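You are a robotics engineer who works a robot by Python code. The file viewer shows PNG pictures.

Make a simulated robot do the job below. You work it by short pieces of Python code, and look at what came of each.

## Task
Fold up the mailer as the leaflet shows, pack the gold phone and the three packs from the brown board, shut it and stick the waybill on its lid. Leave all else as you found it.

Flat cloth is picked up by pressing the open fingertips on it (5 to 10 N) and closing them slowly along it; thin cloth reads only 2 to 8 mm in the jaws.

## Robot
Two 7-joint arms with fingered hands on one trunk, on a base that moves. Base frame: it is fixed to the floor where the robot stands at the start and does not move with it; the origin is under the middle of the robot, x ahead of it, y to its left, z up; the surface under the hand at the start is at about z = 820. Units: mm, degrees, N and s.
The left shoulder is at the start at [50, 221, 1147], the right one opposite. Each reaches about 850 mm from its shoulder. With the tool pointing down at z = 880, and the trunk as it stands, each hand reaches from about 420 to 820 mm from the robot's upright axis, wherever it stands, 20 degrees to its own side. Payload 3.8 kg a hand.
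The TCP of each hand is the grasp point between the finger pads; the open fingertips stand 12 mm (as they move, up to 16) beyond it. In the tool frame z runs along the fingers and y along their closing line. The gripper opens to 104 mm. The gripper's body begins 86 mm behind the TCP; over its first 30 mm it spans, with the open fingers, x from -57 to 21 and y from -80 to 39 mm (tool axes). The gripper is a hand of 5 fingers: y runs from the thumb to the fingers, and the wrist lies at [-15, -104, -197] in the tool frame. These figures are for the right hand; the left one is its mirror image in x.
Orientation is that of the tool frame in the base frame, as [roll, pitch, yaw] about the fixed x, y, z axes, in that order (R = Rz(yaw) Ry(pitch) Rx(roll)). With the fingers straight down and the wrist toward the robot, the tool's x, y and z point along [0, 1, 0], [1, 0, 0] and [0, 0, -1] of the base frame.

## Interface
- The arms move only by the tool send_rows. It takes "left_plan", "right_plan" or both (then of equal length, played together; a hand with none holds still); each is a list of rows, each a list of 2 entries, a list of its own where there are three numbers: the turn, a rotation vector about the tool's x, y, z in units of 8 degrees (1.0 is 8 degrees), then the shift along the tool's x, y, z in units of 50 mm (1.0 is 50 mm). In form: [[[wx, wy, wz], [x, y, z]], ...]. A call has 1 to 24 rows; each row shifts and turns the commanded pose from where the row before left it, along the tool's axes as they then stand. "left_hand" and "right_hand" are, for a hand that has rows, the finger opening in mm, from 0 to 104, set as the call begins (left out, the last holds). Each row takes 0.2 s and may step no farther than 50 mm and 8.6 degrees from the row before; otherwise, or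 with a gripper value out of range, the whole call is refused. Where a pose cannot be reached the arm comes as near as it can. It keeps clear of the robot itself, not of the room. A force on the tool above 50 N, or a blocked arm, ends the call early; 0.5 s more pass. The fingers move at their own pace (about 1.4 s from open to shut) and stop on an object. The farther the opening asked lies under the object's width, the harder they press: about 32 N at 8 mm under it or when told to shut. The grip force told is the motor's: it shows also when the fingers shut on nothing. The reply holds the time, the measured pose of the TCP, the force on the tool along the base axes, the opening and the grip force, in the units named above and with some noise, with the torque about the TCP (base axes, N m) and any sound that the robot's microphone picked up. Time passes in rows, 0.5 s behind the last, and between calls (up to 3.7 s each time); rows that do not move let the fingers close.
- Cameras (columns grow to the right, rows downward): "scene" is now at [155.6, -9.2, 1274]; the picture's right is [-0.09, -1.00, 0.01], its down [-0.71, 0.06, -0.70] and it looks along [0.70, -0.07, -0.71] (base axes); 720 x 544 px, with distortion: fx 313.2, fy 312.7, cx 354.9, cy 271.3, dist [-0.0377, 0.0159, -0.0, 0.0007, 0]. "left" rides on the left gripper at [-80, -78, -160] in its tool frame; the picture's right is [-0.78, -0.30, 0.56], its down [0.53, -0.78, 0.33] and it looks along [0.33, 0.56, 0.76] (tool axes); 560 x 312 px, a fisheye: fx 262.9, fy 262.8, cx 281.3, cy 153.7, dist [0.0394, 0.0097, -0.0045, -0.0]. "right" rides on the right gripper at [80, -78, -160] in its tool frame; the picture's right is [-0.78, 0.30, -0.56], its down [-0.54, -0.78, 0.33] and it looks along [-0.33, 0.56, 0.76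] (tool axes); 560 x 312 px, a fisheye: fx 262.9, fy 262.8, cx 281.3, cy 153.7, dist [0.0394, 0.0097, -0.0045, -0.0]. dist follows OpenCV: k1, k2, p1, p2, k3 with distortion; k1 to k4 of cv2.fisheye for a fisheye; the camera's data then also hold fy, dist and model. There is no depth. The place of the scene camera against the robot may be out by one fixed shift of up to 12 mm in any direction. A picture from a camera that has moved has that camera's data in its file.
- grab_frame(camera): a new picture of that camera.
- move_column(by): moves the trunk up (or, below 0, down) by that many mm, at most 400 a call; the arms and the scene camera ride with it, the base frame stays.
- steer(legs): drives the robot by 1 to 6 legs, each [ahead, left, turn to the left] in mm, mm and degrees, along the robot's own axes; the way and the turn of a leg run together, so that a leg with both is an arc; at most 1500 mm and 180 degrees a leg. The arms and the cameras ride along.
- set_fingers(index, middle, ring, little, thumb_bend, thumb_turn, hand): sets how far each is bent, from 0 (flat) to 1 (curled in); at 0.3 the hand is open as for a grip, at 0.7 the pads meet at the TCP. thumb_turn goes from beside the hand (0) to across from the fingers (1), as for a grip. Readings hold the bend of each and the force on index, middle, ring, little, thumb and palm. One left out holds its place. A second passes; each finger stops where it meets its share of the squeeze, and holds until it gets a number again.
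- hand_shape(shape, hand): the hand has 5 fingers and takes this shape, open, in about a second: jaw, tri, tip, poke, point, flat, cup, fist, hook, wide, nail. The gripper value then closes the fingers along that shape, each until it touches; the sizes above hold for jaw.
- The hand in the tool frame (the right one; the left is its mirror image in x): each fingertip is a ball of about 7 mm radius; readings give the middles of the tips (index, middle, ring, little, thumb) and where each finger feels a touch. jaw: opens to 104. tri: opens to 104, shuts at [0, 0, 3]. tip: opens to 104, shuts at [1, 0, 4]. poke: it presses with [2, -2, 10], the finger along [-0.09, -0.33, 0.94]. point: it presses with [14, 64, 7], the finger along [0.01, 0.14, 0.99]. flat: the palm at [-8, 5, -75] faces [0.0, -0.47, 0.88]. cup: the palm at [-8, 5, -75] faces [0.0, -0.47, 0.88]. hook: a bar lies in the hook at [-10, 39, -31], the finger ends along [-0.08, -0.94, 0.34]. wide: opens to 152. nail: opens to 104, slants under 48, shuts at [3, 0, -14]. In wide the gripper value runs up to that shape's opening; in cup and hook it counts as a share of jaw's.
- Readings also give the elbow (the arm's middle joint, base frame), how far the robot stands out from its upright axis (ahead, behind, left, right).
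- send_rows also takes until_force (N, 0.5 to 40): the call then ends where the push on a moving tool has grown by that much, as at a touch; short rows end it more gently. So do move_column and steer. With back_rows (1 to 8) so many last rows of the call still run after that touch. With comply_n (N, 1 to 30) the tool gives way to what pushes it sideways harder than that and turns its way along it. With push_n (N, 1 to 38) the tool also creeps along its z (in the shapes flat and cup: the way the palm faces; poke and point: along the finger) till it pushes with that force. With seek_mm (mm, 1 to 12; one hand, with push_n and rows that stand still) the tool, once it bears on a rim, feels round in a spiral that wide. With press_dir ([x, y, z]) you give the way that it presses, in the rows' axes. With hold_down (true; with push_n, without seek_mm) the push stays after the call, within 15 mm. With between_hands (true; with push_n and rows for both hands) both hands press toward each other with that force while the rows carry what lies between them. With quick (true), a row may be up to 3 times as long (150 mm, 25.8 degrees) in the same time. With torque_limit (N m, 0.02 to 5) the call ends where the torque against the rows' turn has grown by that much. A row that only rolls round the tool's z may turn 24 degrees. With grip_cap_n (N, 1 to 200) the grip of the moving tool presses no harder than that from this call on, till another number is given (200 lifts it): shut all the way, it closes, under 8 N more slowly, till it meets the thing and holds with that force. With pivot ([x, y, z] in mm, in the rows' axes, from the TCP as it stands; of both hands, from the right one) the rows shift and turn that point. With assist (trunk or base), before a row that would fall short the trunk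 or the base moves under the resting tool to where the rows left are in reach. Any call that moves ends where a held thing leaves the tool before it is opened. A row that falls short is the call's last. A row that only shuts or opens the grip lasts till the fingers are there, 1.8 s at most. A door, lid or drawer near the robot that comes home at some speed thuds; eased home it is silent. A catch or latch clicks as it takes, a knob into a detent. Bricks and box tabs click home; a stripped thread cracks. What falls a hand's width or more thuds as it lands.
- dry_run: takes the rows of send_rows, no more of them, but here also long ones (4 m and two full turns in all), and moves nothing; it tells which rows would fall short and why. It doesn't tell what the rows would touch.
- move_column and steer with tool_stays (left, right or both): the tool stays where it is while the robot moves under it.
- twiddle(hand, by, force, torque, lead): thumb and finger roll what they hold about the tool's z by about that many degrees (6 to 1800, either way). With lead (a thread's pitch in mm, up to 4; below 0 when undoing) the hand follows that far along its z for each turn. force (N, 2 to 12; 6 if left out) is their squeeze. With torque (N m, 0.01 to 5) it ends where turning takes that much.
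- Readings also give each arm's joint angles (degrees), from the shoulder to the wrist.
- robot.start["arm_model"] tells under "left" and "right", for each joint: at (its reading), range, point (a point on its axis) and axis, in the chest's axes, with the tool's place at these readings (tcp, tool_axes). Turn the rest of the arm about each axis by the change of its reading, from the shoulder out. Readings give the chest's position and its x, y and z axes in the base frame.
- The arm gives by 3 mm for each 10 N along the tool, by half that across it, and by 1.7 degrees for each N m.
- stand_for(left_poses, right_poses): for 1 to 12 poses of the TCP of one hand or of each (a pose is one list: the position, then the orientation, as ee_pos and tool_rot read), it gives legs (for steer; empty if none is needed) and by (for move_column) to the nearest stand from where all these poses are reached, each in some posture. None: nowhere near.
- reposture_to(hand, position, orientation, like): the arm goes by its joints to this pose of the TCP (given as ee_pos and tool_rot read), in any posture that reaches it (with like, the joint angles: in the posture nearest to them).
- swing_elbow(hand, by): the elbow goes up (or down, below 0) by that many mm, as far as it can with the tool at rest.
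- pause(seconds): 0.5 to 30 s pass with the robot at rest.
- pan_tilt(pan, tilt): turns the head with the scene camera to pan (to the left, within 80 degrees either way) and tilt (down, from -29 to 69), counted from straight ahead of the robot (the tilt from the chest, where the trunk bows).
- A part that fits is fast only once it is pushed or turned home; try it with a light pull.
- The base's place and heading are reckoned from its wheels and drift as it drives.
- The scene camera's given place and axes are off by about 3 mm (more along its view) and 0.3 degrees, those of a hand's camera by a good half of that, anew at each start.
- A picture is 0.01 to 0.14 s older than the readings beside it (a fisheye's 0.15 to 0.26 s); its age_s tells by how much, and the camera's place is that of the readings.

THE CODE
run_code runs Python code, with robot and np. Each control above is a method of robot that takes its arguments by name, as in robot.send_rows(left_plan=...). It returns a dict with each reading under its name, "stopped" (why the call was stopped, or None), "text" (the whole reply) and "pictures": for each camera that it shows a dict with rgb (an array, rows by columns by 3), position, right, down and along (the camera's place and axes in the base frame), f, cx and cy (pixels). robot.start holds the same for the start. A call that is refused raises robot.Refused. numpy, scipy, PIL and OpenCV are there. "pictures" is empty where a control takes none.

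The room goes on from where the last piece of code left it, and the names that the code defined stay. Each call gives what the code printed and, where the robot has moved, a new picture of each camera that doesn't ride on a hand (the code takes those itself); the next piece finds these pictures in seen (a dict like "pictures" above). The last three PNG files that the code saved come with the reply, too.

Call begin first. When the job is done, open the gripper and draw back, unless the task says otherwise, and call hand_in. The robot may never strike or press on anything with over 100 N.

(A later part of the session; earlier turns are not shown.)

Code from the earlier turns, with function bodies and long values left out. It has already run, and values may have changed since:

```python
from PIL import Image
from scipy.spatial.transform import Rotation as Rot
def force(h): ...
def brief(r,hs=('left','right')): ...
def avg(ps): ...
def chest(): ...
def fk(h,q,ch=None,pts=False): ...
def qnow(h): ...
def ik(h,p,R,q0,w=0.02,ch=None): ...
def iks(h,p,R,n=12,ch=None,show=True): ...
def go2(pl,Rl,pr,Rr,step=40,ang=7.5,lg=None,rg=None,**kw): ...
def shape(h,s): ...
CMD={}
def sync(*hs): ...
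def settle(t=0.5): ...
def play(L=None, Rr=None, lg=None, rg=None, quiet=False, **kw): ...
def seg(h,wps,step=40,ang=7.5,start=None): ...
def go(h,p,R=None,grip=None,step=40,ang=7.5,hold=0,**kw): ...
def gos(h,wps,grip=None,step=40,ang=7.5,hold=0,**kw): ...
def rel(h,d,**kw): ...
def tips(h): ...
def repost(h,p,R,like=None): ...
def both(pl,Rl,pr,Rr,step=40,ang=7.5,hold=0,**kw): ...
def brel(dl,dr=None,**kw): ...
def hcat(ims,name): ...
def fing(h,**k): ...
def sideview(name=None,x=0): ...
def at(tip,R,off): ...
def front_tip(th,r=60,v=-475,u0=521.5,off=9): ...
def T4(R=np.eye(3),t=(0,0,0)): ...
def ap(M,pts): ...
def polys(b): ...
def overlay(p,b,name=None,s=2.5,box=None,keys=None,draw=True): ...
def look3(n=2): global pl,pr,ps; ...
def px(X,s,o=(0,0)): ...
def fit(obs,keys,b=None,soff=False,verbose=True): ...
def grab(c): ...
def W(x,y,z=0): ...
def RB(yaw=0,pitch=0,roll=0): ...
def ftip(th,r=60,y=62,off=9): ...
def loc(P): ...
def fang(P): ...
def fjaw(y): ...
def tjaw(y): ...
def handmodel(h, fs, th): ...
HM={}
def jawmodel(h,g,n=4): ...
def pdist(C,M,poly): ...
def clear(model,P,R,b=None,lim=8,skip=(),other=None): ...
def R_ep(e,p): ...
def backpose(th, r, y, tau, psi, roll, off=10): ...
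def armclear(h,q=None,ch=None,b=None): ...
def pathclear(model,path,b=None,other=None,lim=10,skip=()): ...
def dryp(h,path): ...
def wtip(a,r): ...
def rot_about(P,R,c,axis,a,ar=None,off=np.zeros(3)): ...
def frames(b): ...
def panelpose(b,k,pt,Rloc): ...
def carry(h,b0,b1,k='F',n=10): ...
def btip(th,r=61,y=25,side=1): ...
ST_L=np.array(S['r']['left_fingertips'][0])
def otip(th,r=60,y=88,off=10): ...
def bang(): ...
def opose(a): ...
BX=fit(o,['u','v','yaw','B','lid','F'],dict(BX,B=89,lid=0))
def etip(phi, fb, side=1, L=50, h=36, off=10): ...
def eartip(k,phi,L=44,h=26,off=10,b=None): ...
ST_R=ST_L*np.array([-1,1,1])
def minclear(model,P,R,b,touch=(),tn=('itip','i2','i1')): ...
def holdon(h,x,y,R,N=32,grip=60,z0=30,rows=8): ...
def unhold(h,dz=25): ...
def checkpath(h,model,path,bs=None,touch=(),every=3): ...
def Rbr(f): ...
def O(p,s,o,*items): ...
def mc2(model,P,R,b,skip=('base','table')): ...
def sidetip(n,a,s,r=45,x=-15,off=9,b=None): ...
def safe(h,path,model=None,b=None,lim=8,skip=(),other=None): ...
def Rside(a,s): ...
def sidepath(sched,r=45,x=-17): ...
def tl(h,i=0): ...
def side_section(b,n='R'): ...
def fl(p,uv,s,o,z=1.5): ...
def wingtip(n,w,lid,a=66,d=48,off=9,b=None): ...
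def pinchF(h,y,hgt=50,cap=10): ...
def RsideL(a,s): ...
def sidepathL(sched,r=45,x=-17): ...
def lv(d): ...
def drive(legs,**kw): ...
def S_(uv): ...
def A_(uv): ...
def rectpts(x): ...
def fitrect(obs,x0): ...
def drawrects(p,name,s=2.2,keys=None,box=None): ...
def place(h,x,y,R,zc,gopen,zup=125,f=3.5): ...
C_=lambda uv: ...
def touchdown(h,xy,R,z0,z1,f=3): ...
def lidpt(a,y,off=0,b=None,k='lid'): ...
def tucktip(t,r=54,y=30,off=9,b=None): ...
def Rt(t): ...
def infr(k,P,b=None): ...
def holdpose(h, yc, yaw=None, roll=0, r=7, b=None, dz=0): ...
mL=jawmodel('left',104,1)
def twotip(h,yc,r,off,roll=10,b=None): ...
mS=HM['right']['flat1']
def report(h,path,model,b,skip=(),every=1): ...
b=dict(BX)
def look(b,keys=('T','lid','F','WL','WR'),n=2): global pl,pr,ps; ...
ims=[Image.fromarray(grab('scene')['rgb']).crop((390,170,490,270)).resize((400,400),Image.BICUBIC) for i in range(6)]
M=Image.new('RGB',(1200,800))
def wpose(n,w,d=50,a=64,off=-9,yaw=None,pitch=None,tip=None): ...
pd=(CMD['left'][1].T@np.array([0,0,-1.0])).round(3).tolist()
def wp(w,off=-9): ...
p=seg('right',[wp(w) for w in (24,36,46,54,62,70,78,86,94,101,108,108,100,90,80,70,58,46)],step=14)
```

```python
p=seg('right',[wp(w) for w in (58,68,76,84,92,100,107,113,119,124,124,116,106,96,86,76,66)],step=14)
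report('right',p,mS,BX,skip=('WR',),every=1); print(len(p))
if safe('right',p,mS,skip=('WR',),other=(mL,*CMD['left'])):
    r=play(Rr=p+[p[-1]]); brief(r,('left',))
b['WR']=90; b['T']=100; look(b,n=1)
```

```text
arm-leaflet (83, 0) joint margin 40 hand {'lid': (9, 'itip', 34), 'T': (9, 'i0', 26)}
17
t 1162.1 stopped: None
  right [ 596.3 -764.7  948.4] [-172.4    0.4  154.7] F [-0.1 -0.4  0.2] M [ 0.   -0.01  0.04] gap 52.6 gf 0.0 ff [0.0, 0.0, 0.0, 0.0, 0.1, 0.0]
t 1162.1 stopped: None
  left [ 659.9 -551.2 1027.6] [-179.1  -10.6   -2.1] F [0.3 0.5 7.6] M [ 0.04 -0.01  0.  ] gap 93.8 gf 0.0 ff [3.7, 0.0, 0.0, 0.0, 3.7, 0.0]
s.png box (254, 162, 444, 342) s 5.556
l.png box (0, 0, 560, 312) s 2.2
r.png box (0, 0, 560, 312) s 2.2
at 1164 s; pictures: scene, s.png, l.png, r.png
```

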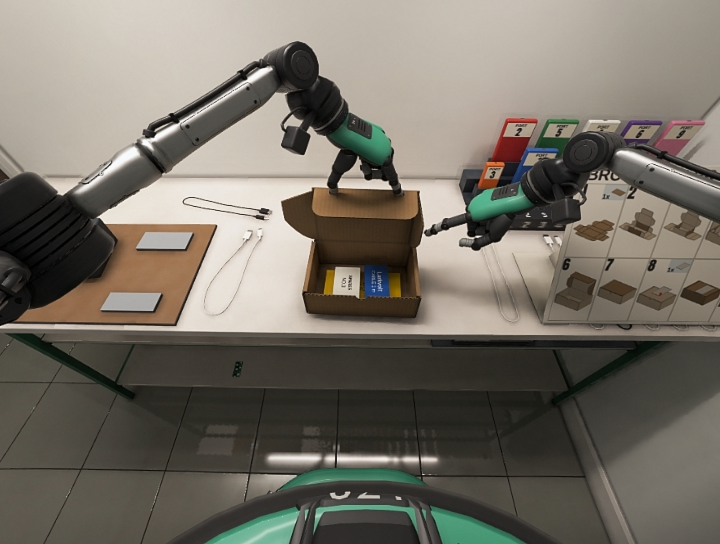

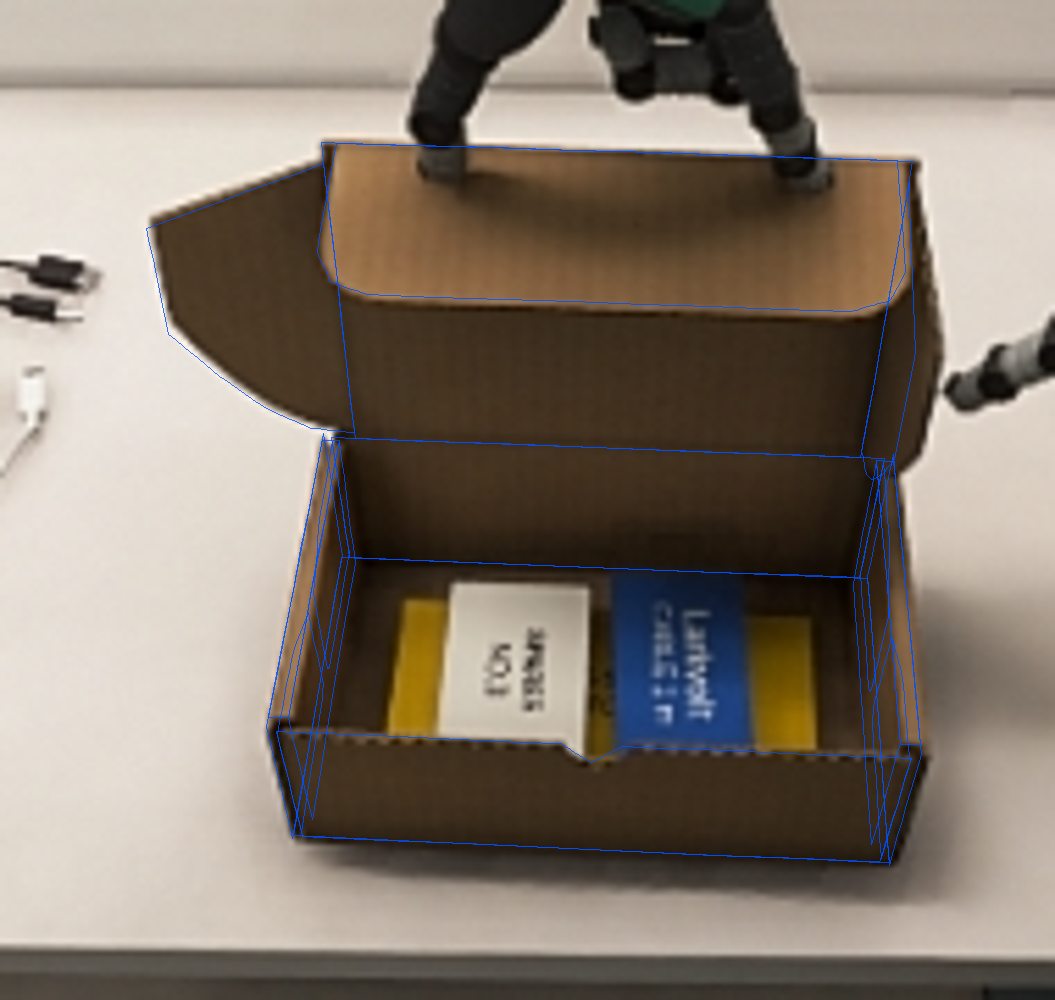

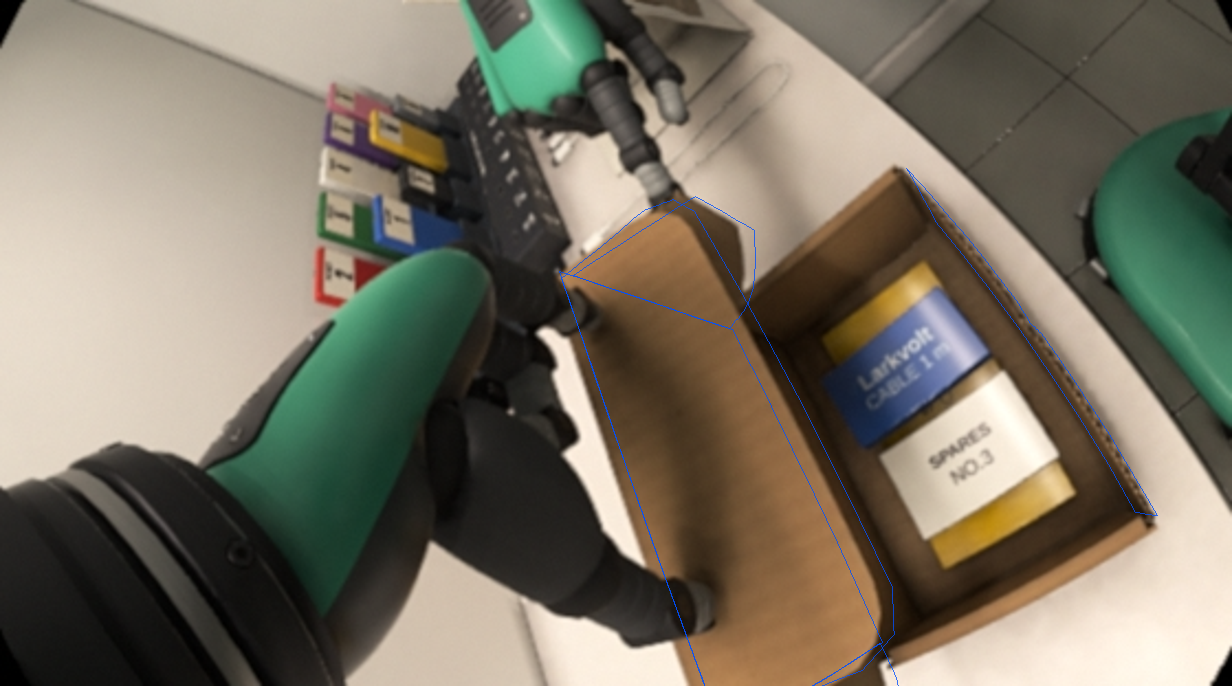

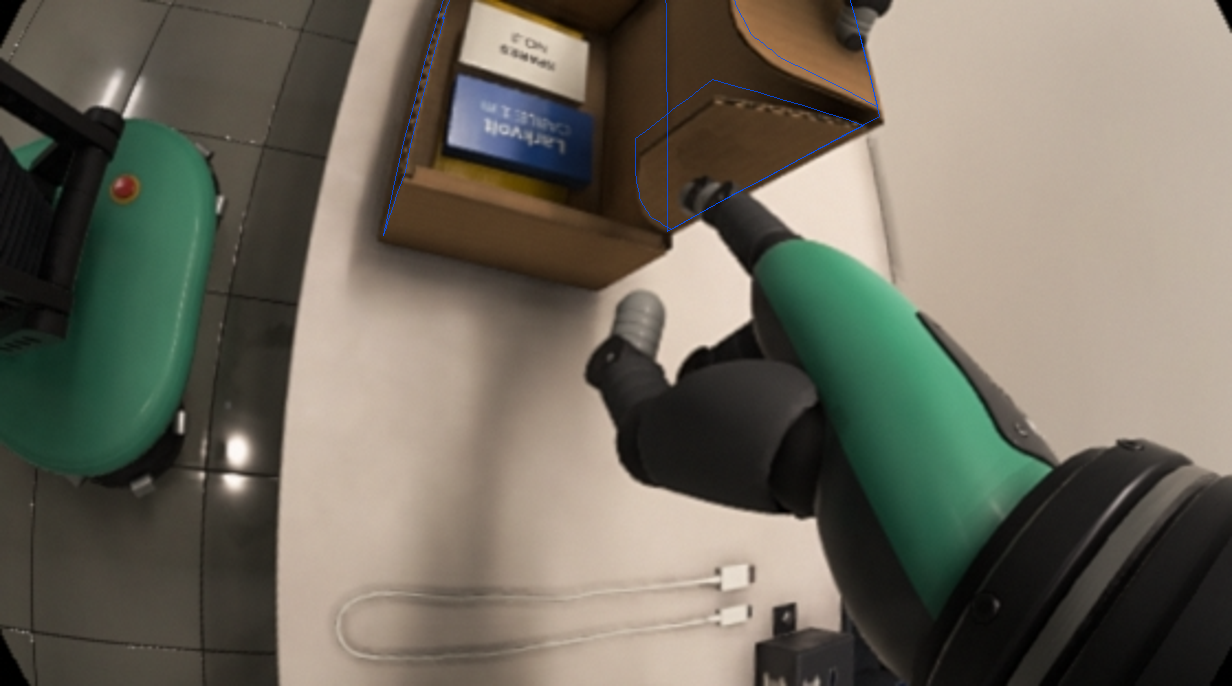

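```python
p=seg('right',[wp(w) for w in (76,86,96,105,113,120,126,131,134,134,127,118,108,98,88,78,68)],step=14)
report('right',p,mS,BX,skip=('WR',),every=1); print(len(p))
if safe('right',p,mS,skip=('WR',),other=(mL,*CMD['left'])):
    r=play(Rr=p+[p[-1]]); brief(r,('left',))
b['WR']=90; b['T']=100; look(b,n=2)
```

```text
arm-leaflet (84, 16) joint margin 40 hand {'lid': (8, 'itip', 30), 'T': (8, 'i0', 21)}
17
t 1170.0 stopped: None
  right [ 594.4 -761.8  947.9] [-172.4    0.1  155.1] F [-0.3 -0.3  0.6] M [-0.04 -0.01  0.  ] gap 50.8 gf 0.1 ff [0.0, 0.1, 0.0, 0.1, 0.0, 0.0]
t 1170.0 stopped: None
  left [ 659.8 -551.5 1027.6] [-179.1  -10.6   -2.1] F [-1.3 -0.1  7.5] M [ 0.05 -0.    0.06] gap 94.1 gf 0.1 ff [3.6, 0.0, 0.0, 0.0, 3.9, 0.0]
s.png box (254, 162, 444, 342) s 5.556
l.png box (0, 0, 560, 312) s 2.2
r.png box (0, 0, 560, 312) s 2.2
at 1173 s; pictures: scene, s.png, l.png, r.png
```

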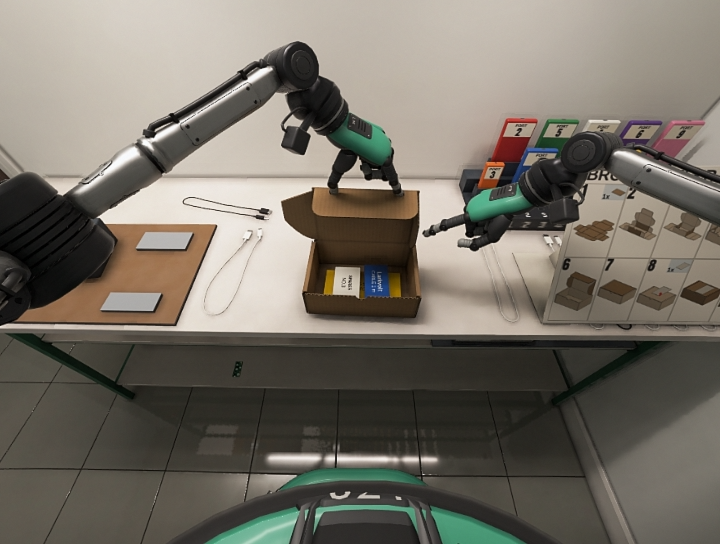

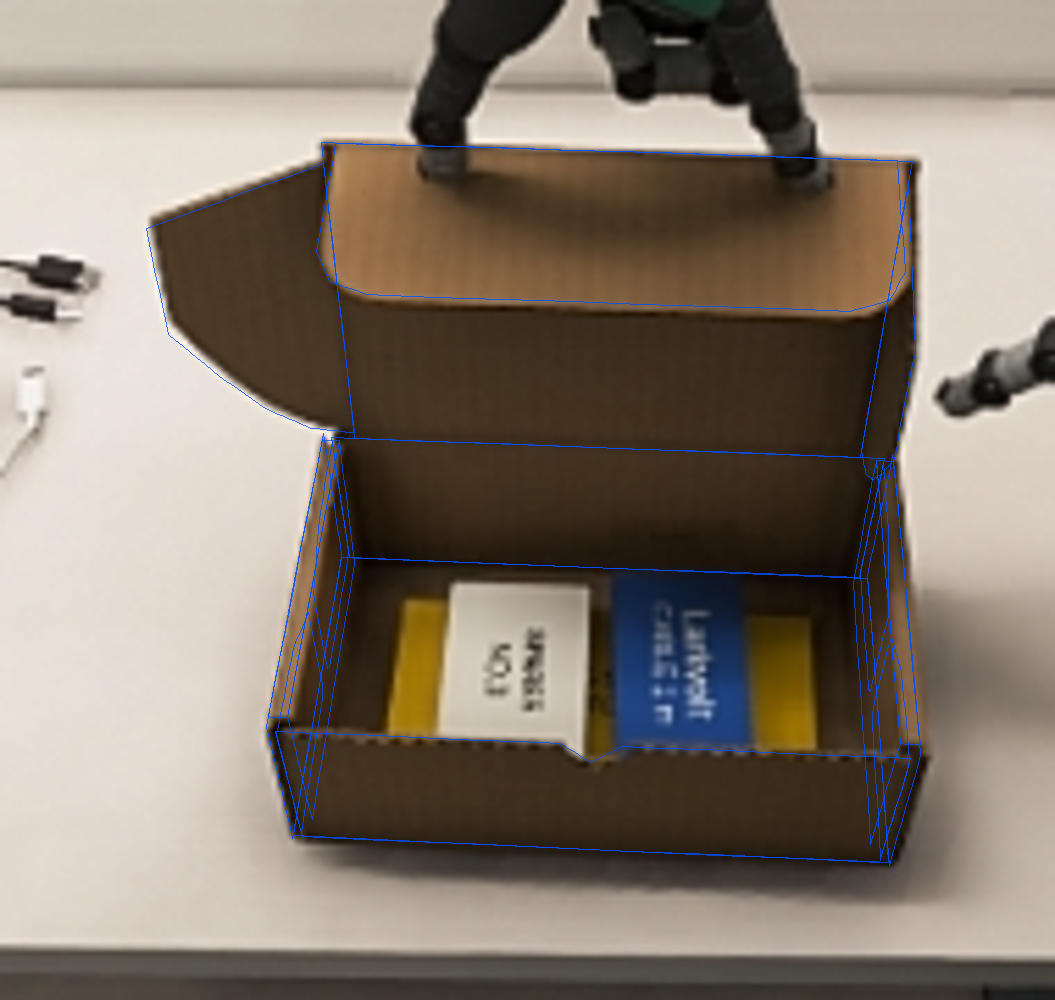

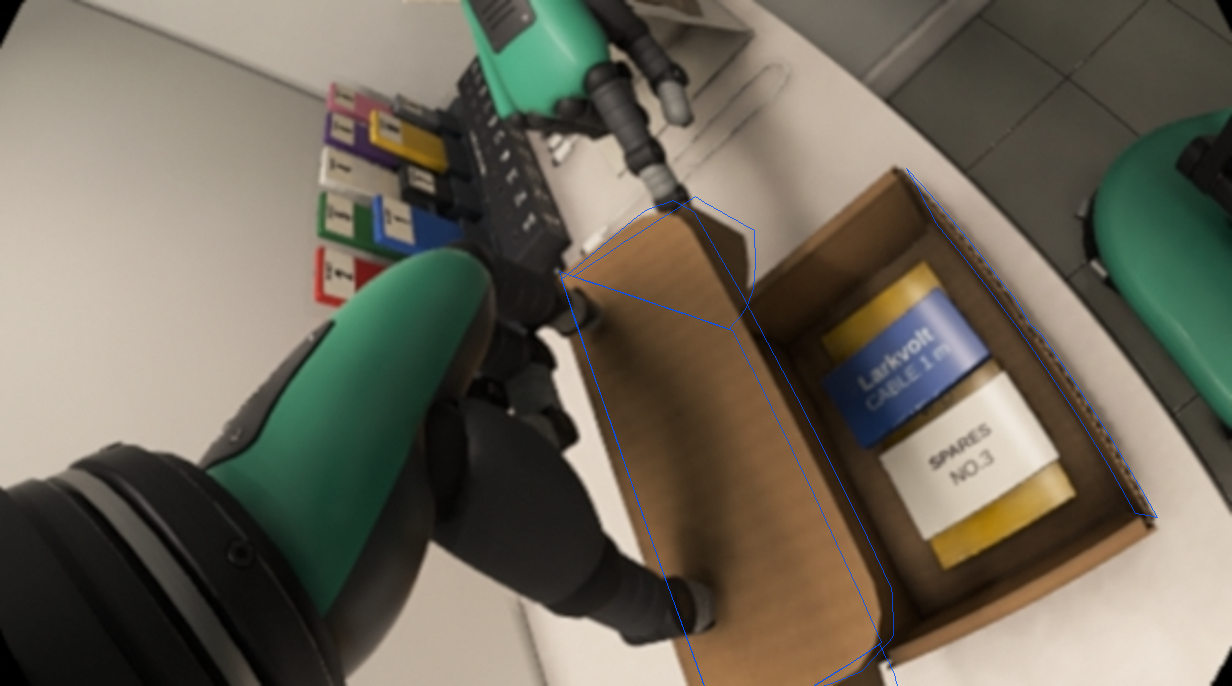

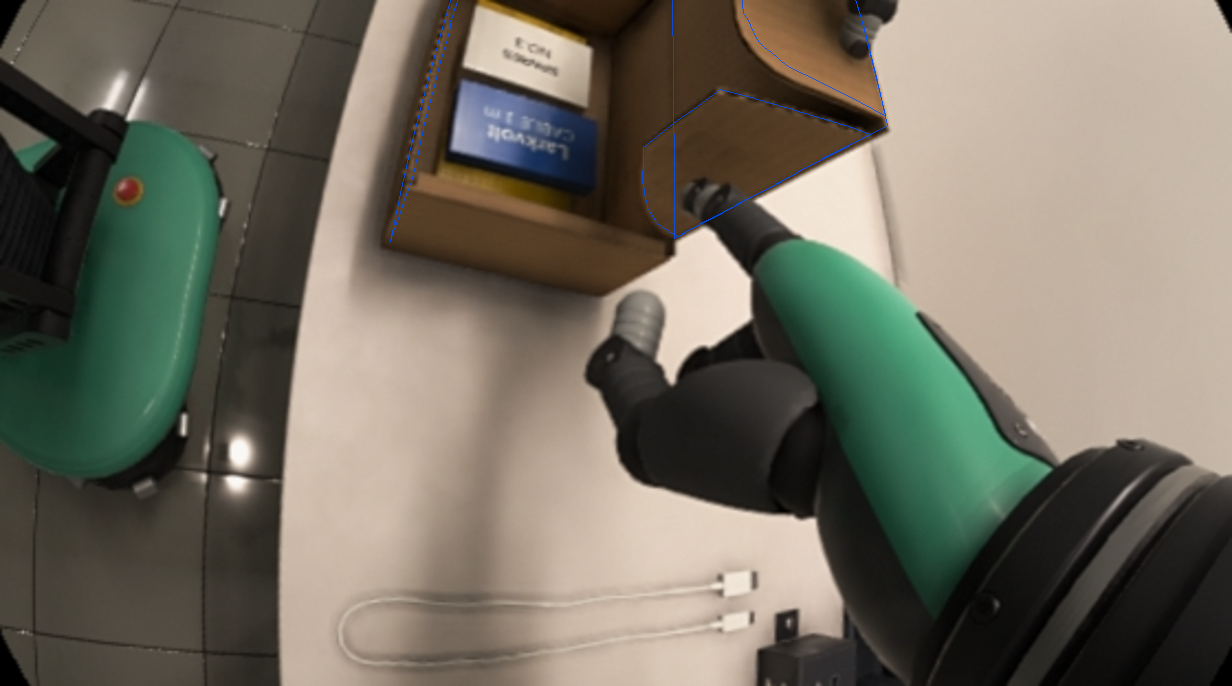

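```python
BX['WR']=91
sync('left'); rel('left',[0,0,35],step=6,quiet=True); settle(0.5); sync('left')
BX['T']=71
p=seg('left',[(CMD['left'][0]+[0,30,30],None),((590,-335,1090),RB(-45,-8))],step=35)
if safe('left',p,mL): play(L=p,quiet=True)
shape('left','point'); fing('left',index=0)
sync('right')
p=seg('right',[(CMD['right'][0]+[-5,-5,60],None),((610,-745,1085),RB(65,-5))],step=30)
report('right',p,mS,BX)
if safe('right',p,mS): play(Rr=p,quiet=True)
shape('right','tip')
r=play(Rr=[CMD['right']]*3,rg=104)
look(BX)
```

```text
left point [0.27, 0.96, 0.97, 0.97, 1.0, 0.59] [[-13.9, 63.9, -0.4], [10.1, -7.7, -51.4], [25.8, -10.5, -58.3], [38.4, -10.2, -62.6], [-18.2, 32.8, -26.9]] None
arm-leaflet (96, 0) joint margin 41 hand {'lid': (0, 'itip', 38), 'WR': (0, 'itip', 19), 'T': (3, 'itip', 21)}
right tip [0.31, 0.94, 0.96, 0.97, 0.32, 0.96] [[0.8, 58.7, 1.4], [-8.8, -4.3, -47.7], [-23.5, -8.0, -56.8], [-36.0, -8.8, -62.9], [1.1, -54.6, 2.9]] None
t 1187.8 stopped: None
  right [ 608.4 -742.9 1085.2] [-174.8    0.2  152.9] F [ 0.3 -0.2 -0.5] M [0.01 0.   0.01] gap 92.2 gf 0.0 ff [0.1, 0.1, 0.0, 0.0, 0.0, 0.0]
s.png box (253, 158, 445, 340) s 5.495
l.png box (0, 0, 560, 312) s 2.2
r.png box (0, 0, 560, 312) s 2.2
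at 1191 s; pictures: scene, s.png, l.png, r.png
```

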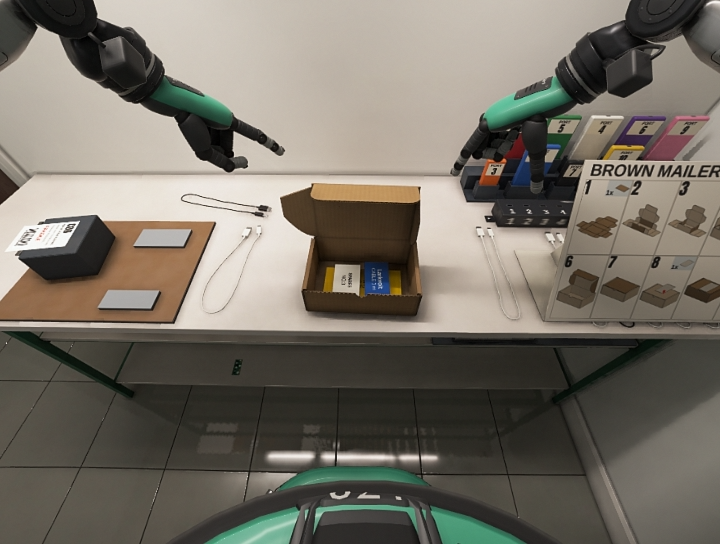

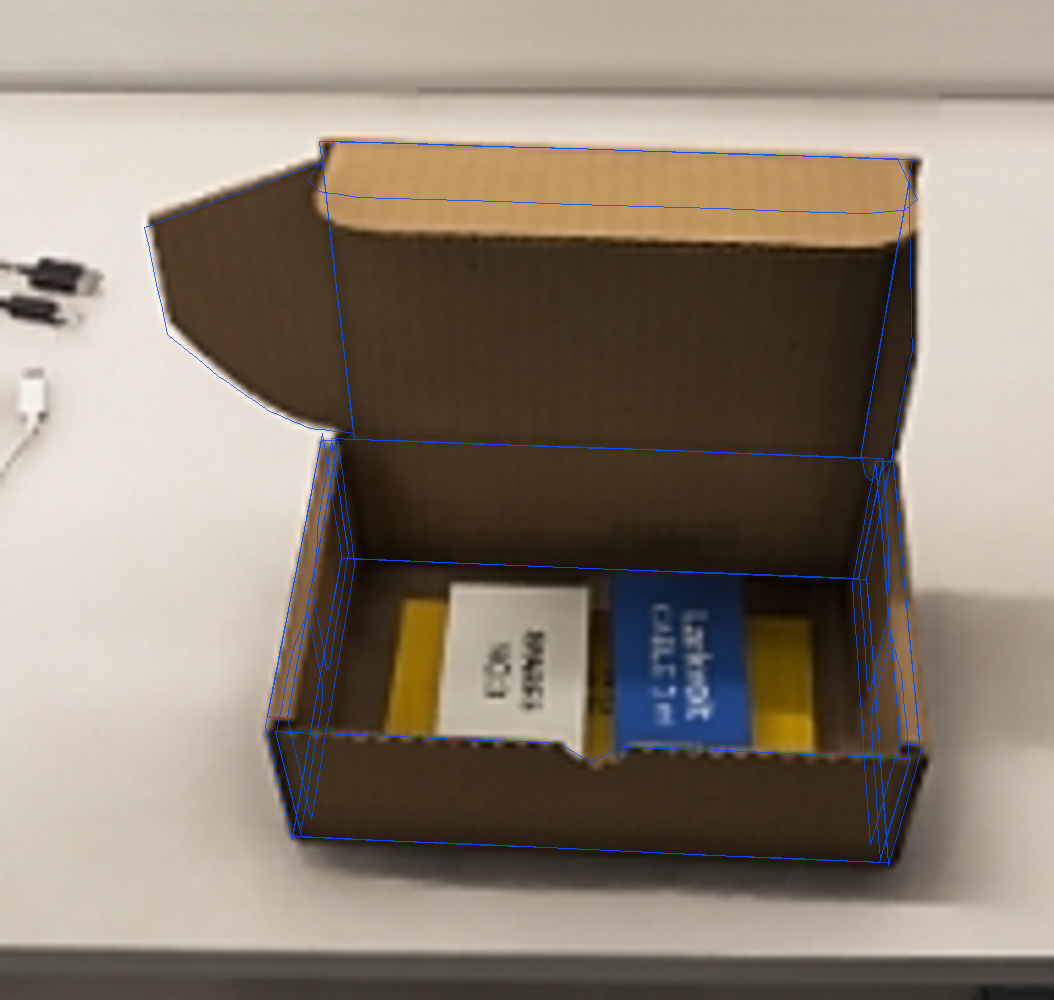

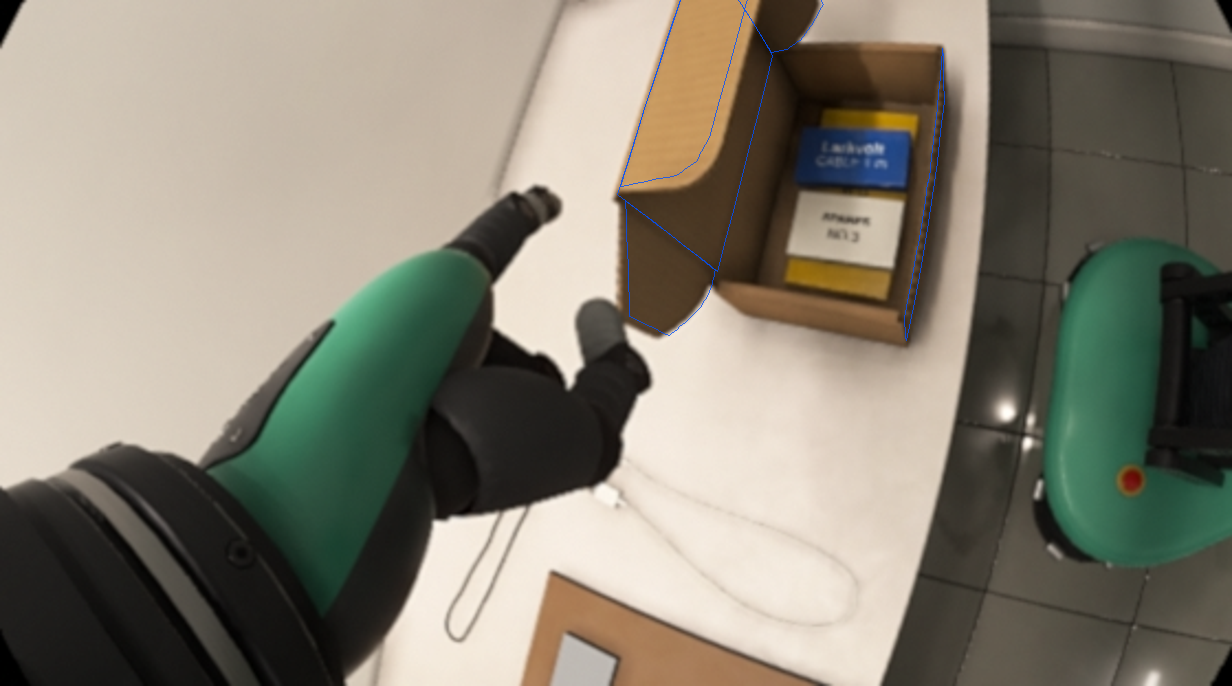

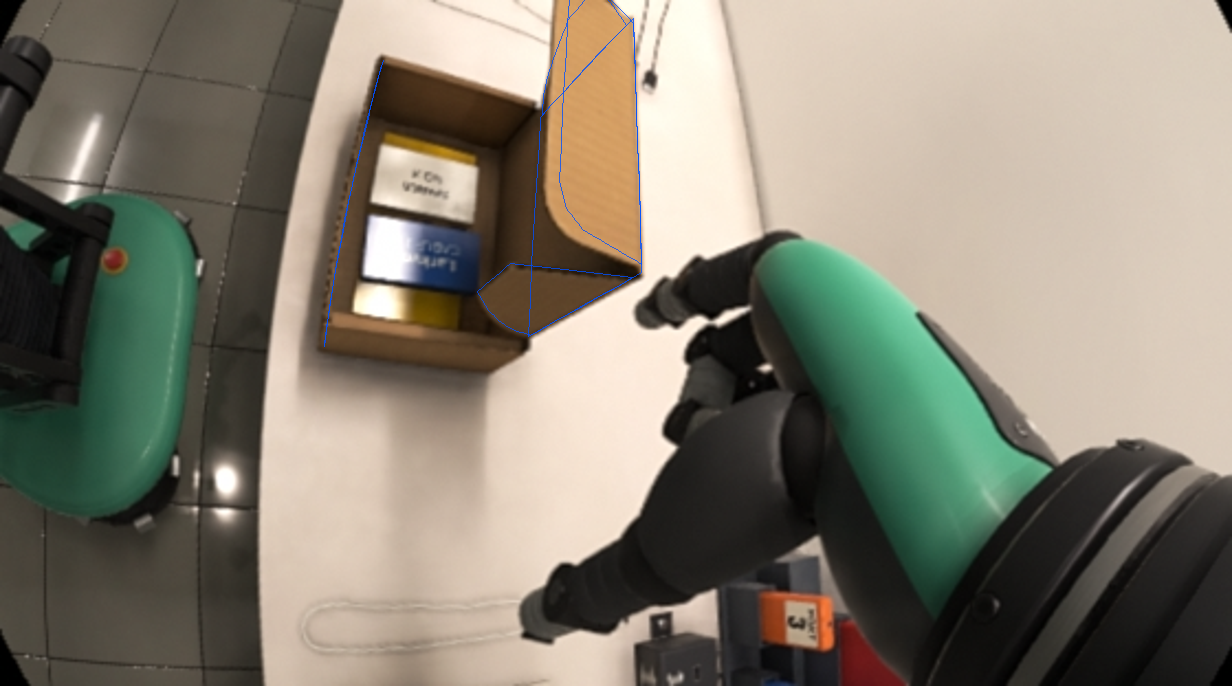

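```python
BX['T']=80; BX['lid']=-4; BX['WL']=8
mSL=HM['left']['flat1']; mR=jawmodel('right',104,1)
def wpL(w,d=48,off=-9): return wpose('L',w,d=d,yaw=np.interp(w,[0,70,130],[78,74,58]),pitch=-8,off=off)
A=wpL(-18,d=88)
p=seg('left',[(A[0]+[0,0,60],A[1]),A],step=30)
if safe('left',p,mSL): play(L=p,quiet=True)
Ph,Rh=twotip('right',0,12,8.5)
Rh=Rot.from_rotvec(frames(BX)['base'][:3,0]*np.radians(-0.5)).as_matrix()@Rh
p=seg('right',[(Ph+[0,-70,55],Rh),(Ph+[0,0,30],Rh),(Ph+[0,0,9],Rh)],step=25)
report('right',p,mR,BX)
if safe('right',p[:-1],mR): r=play(Rr=p+[p[-1]])
print(infr('T',tips('right'))[[0,4]].round(1))
look(BX)
```

```text
arm-leaflet (190, 0) joint margin 41 hand {'T': (9, 'itip', 4), 'lid': (9, 'ttip', 15), 'WL': (9, 'itip', 40), 'WR': (9, 'ttip', 39)}
t 1200.2 stopped: None
  right [ 661.  -547.9 1042.8] [-179.4   10.2  179.1] F [-0.2  0.3  0.4] M [ 0.01 -0.01 -0.01] gap 92.2 gf 0.1 ff [0.0, 0.0, 0.0, 0.1, 0.0, 0.1]
[[ 16.3  60.4 -14. ]
 [ 15.9 -56.5 -16. ]]
s.png box (254, 158, 445, 340) s 5.495
l.png box (0, 0, 560, 312) s 2.2
r.png box (0, 0, 560, 312) s 2.2
at 1203 s; pictures: scene, s.png, l.png, r.png
```

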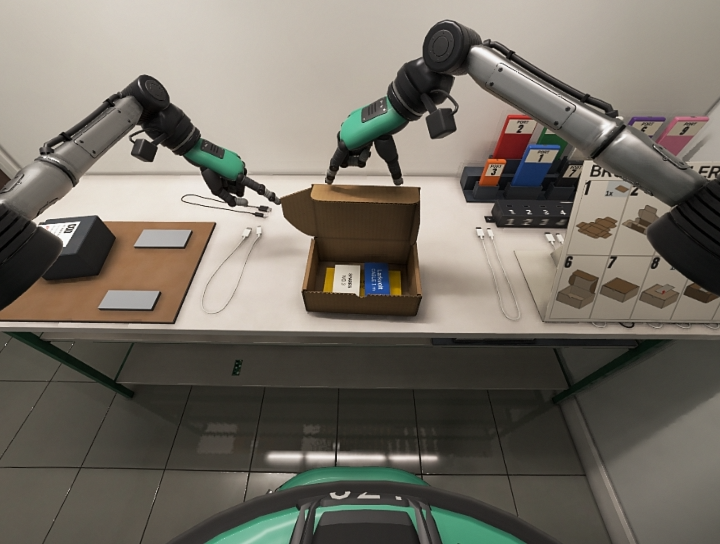

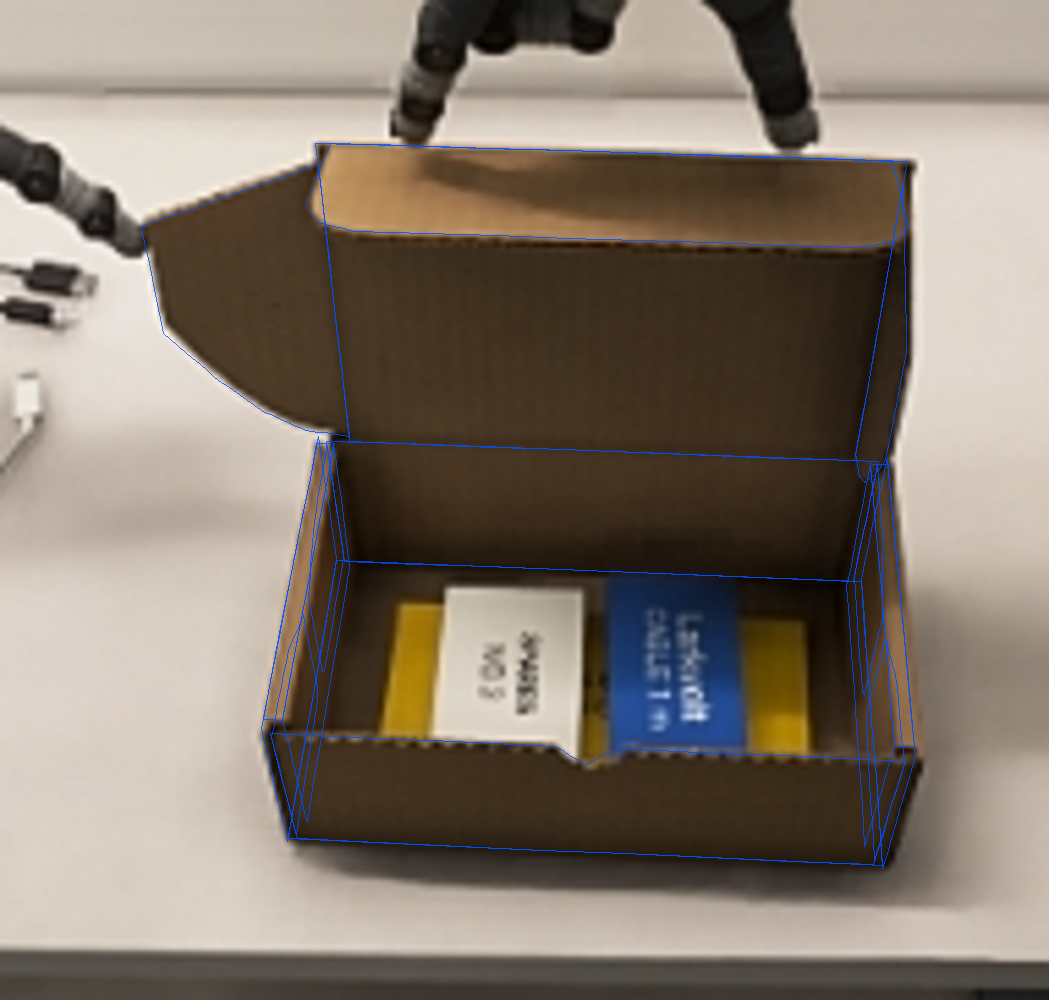

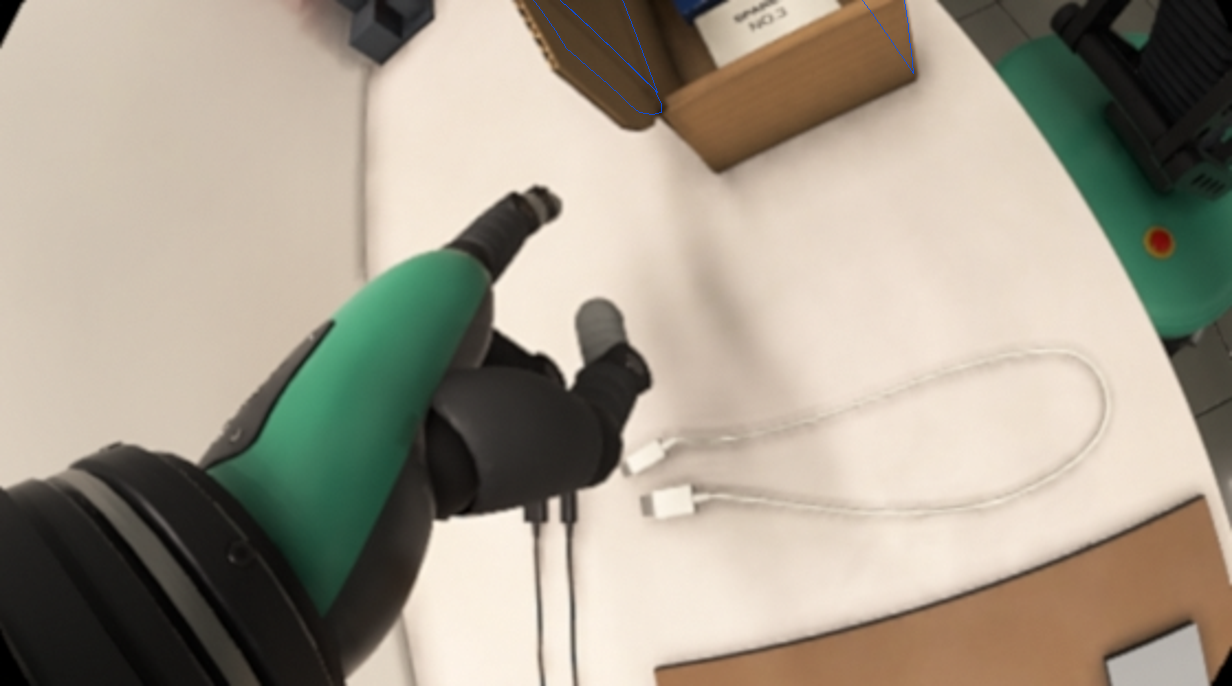

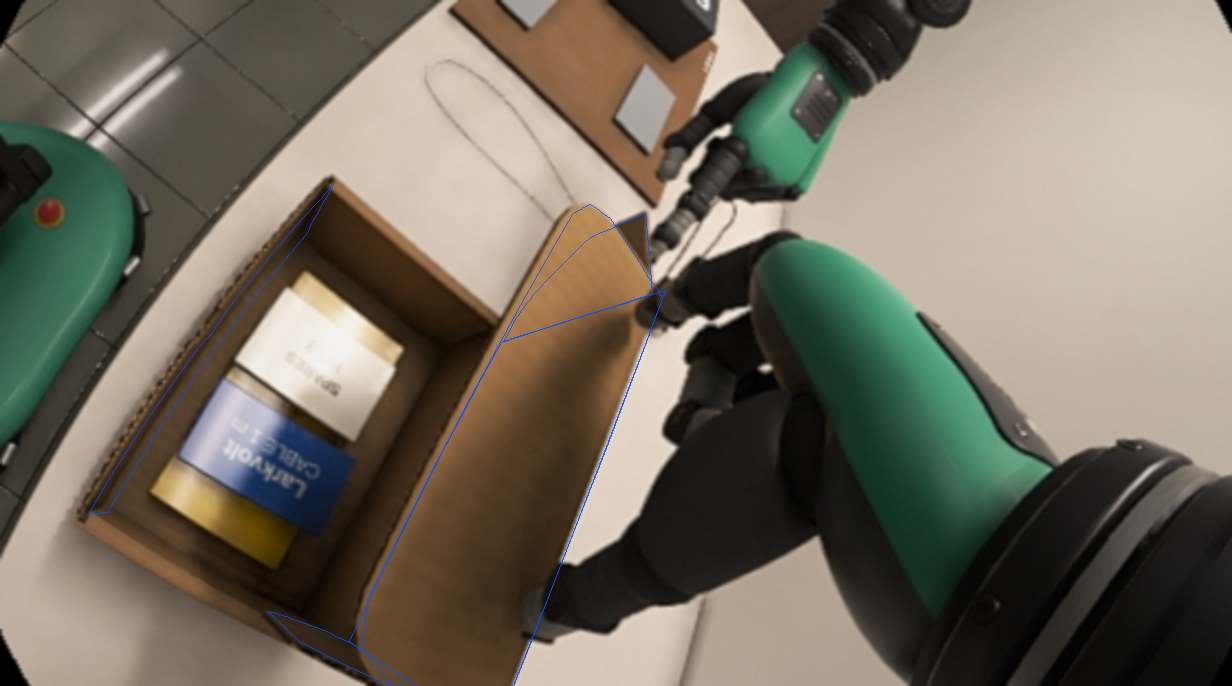

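```python
r=go('right',Ph+[0,0,-1],Rh,step=3,quiet=True)
pdR=(CMD['right'][1].T@np.array([0,0,-1.0])).round(3).tolist()
r=play(Rr=[CMD['right']]*7,push_n=7,hold_down=True,press_dir=pdR); print(infr('T',tips('right'))[[0,4]].round(1))
if force('right')[2]>4.5:
    b=dict(BX); b['T']=95
    p=seg('left',[wpL(-14,d=54)]+[wpL(w) for w in (0,12,24,36,48,58,68,78,88,97,105,112,118,124,124,116,106,96,86,76,66)],step=18)
    print(len(p))
    if safe('left',p,mSL,b=b,skip=('WL',),other=(mR,*CMD['right'])):
        r=play(L=p); brief(r,('right',))
    b['WL']=85; look(b,n=1)
```

```text
t 1208.4 stopped: None
  right [ 660.8 -545.7 1030.4] [179.9  10.2 179. ] F [-1.3  2.8  7.1] M [0.35 0.   0.  ] gap 90.7 gf 0.1 ff [6.0, 0.0, 0.1, 0.0, 0.1, 0.0]
[[ 13.4  57.8  -1.5]
 [ 12.8 -54.7  -4.9]]
23
t 1214.3 stopped: None
  left [ 622.4 -325.7  950.1] [-172.2    0.2   13.5] F [-0.7  0.9 -0.9] M [-0.02 -0.03  0.  ] gap 50.8 gf 0.0 ff [0.0, 0.0, 0.1, 0.0, 0.1, 0.0]
t 1214.3 stopped: None
  right [ 660.9 -546.6 1029.7] [179.8  10.3 179. ] F [-0.4  1.2  6.1] M [ 0.33 -0.01 -0.04] gap 89.8 gf 0.0 ff [6.1, 0.1, 0.0, 0.0, 0.1, 0.1]
s.png box (276, 159, 444, 340) s 5.525
l.png box (0, 0, 560, 312) s 2.2
r.png box (0, 0, 560, 312) s 2.2
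at 1216 s; pictures: scene, s.png, l.png, r.png
```

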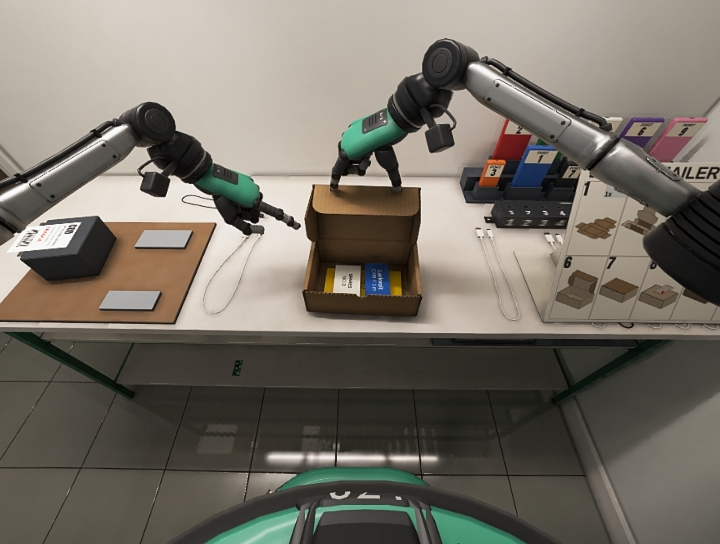

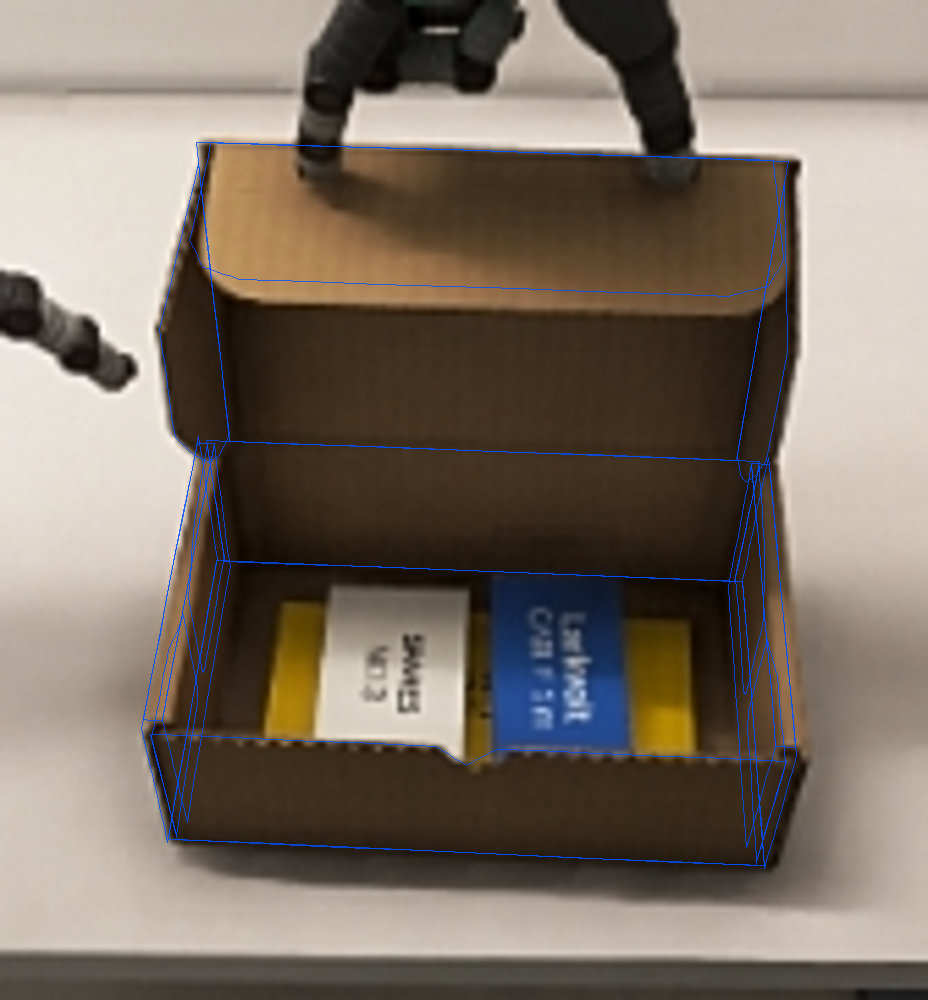

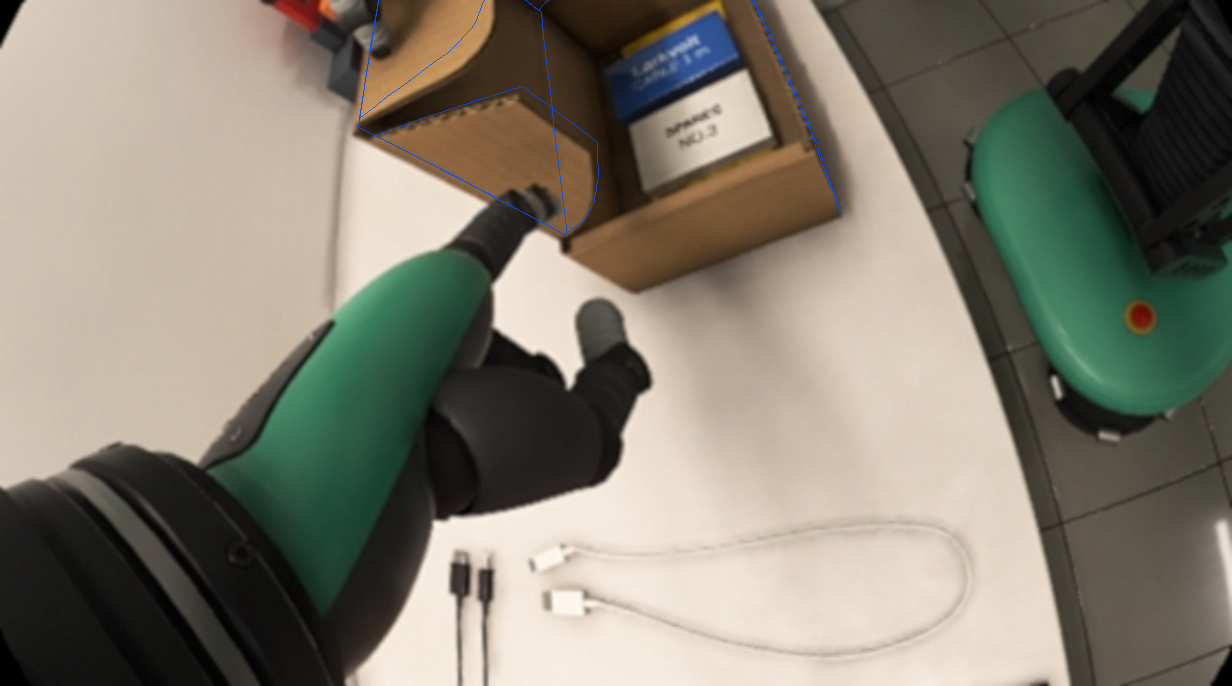

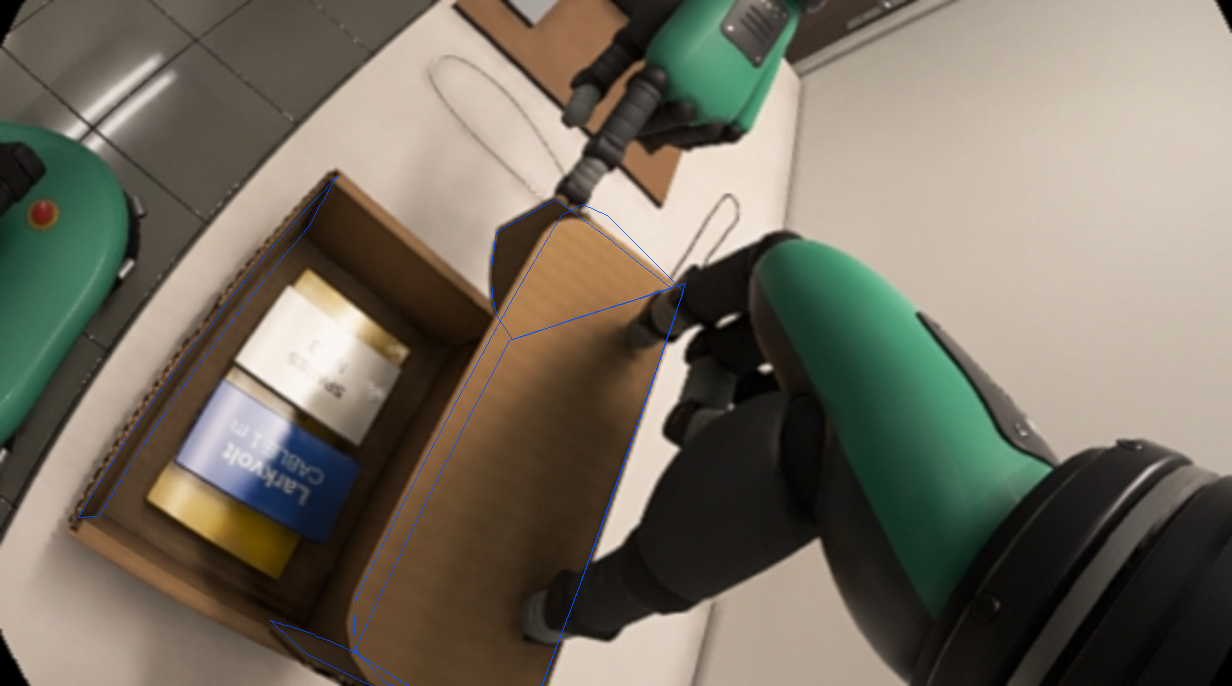

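```python
p=seg('left',[wpL(w) for w in (76,86,96,105,113,120,126,131,134,134,127,118,108,98,88,78,68)],step=14)
if safe('left',p,mSL,b=b,skip=('WL',),other=(mR,*CMD['right'])):
    r=play(L=p,quiet=True)
sync('right'); rel('right',[0,0,32],step=8,quiet=True); settle(0.5); sync('right')
BX['WL']=91; BX['T']=82; look(BX,n=2)
```

```text
s.png box (275, 158, 445, 340) s 5.495
l.png box (0, 0, 560, 312) s 2.2
r.png box (0, 0, 560, 312) s 2.2
at 1228 s; pictures: scene, s.png, l.png, r.png
```

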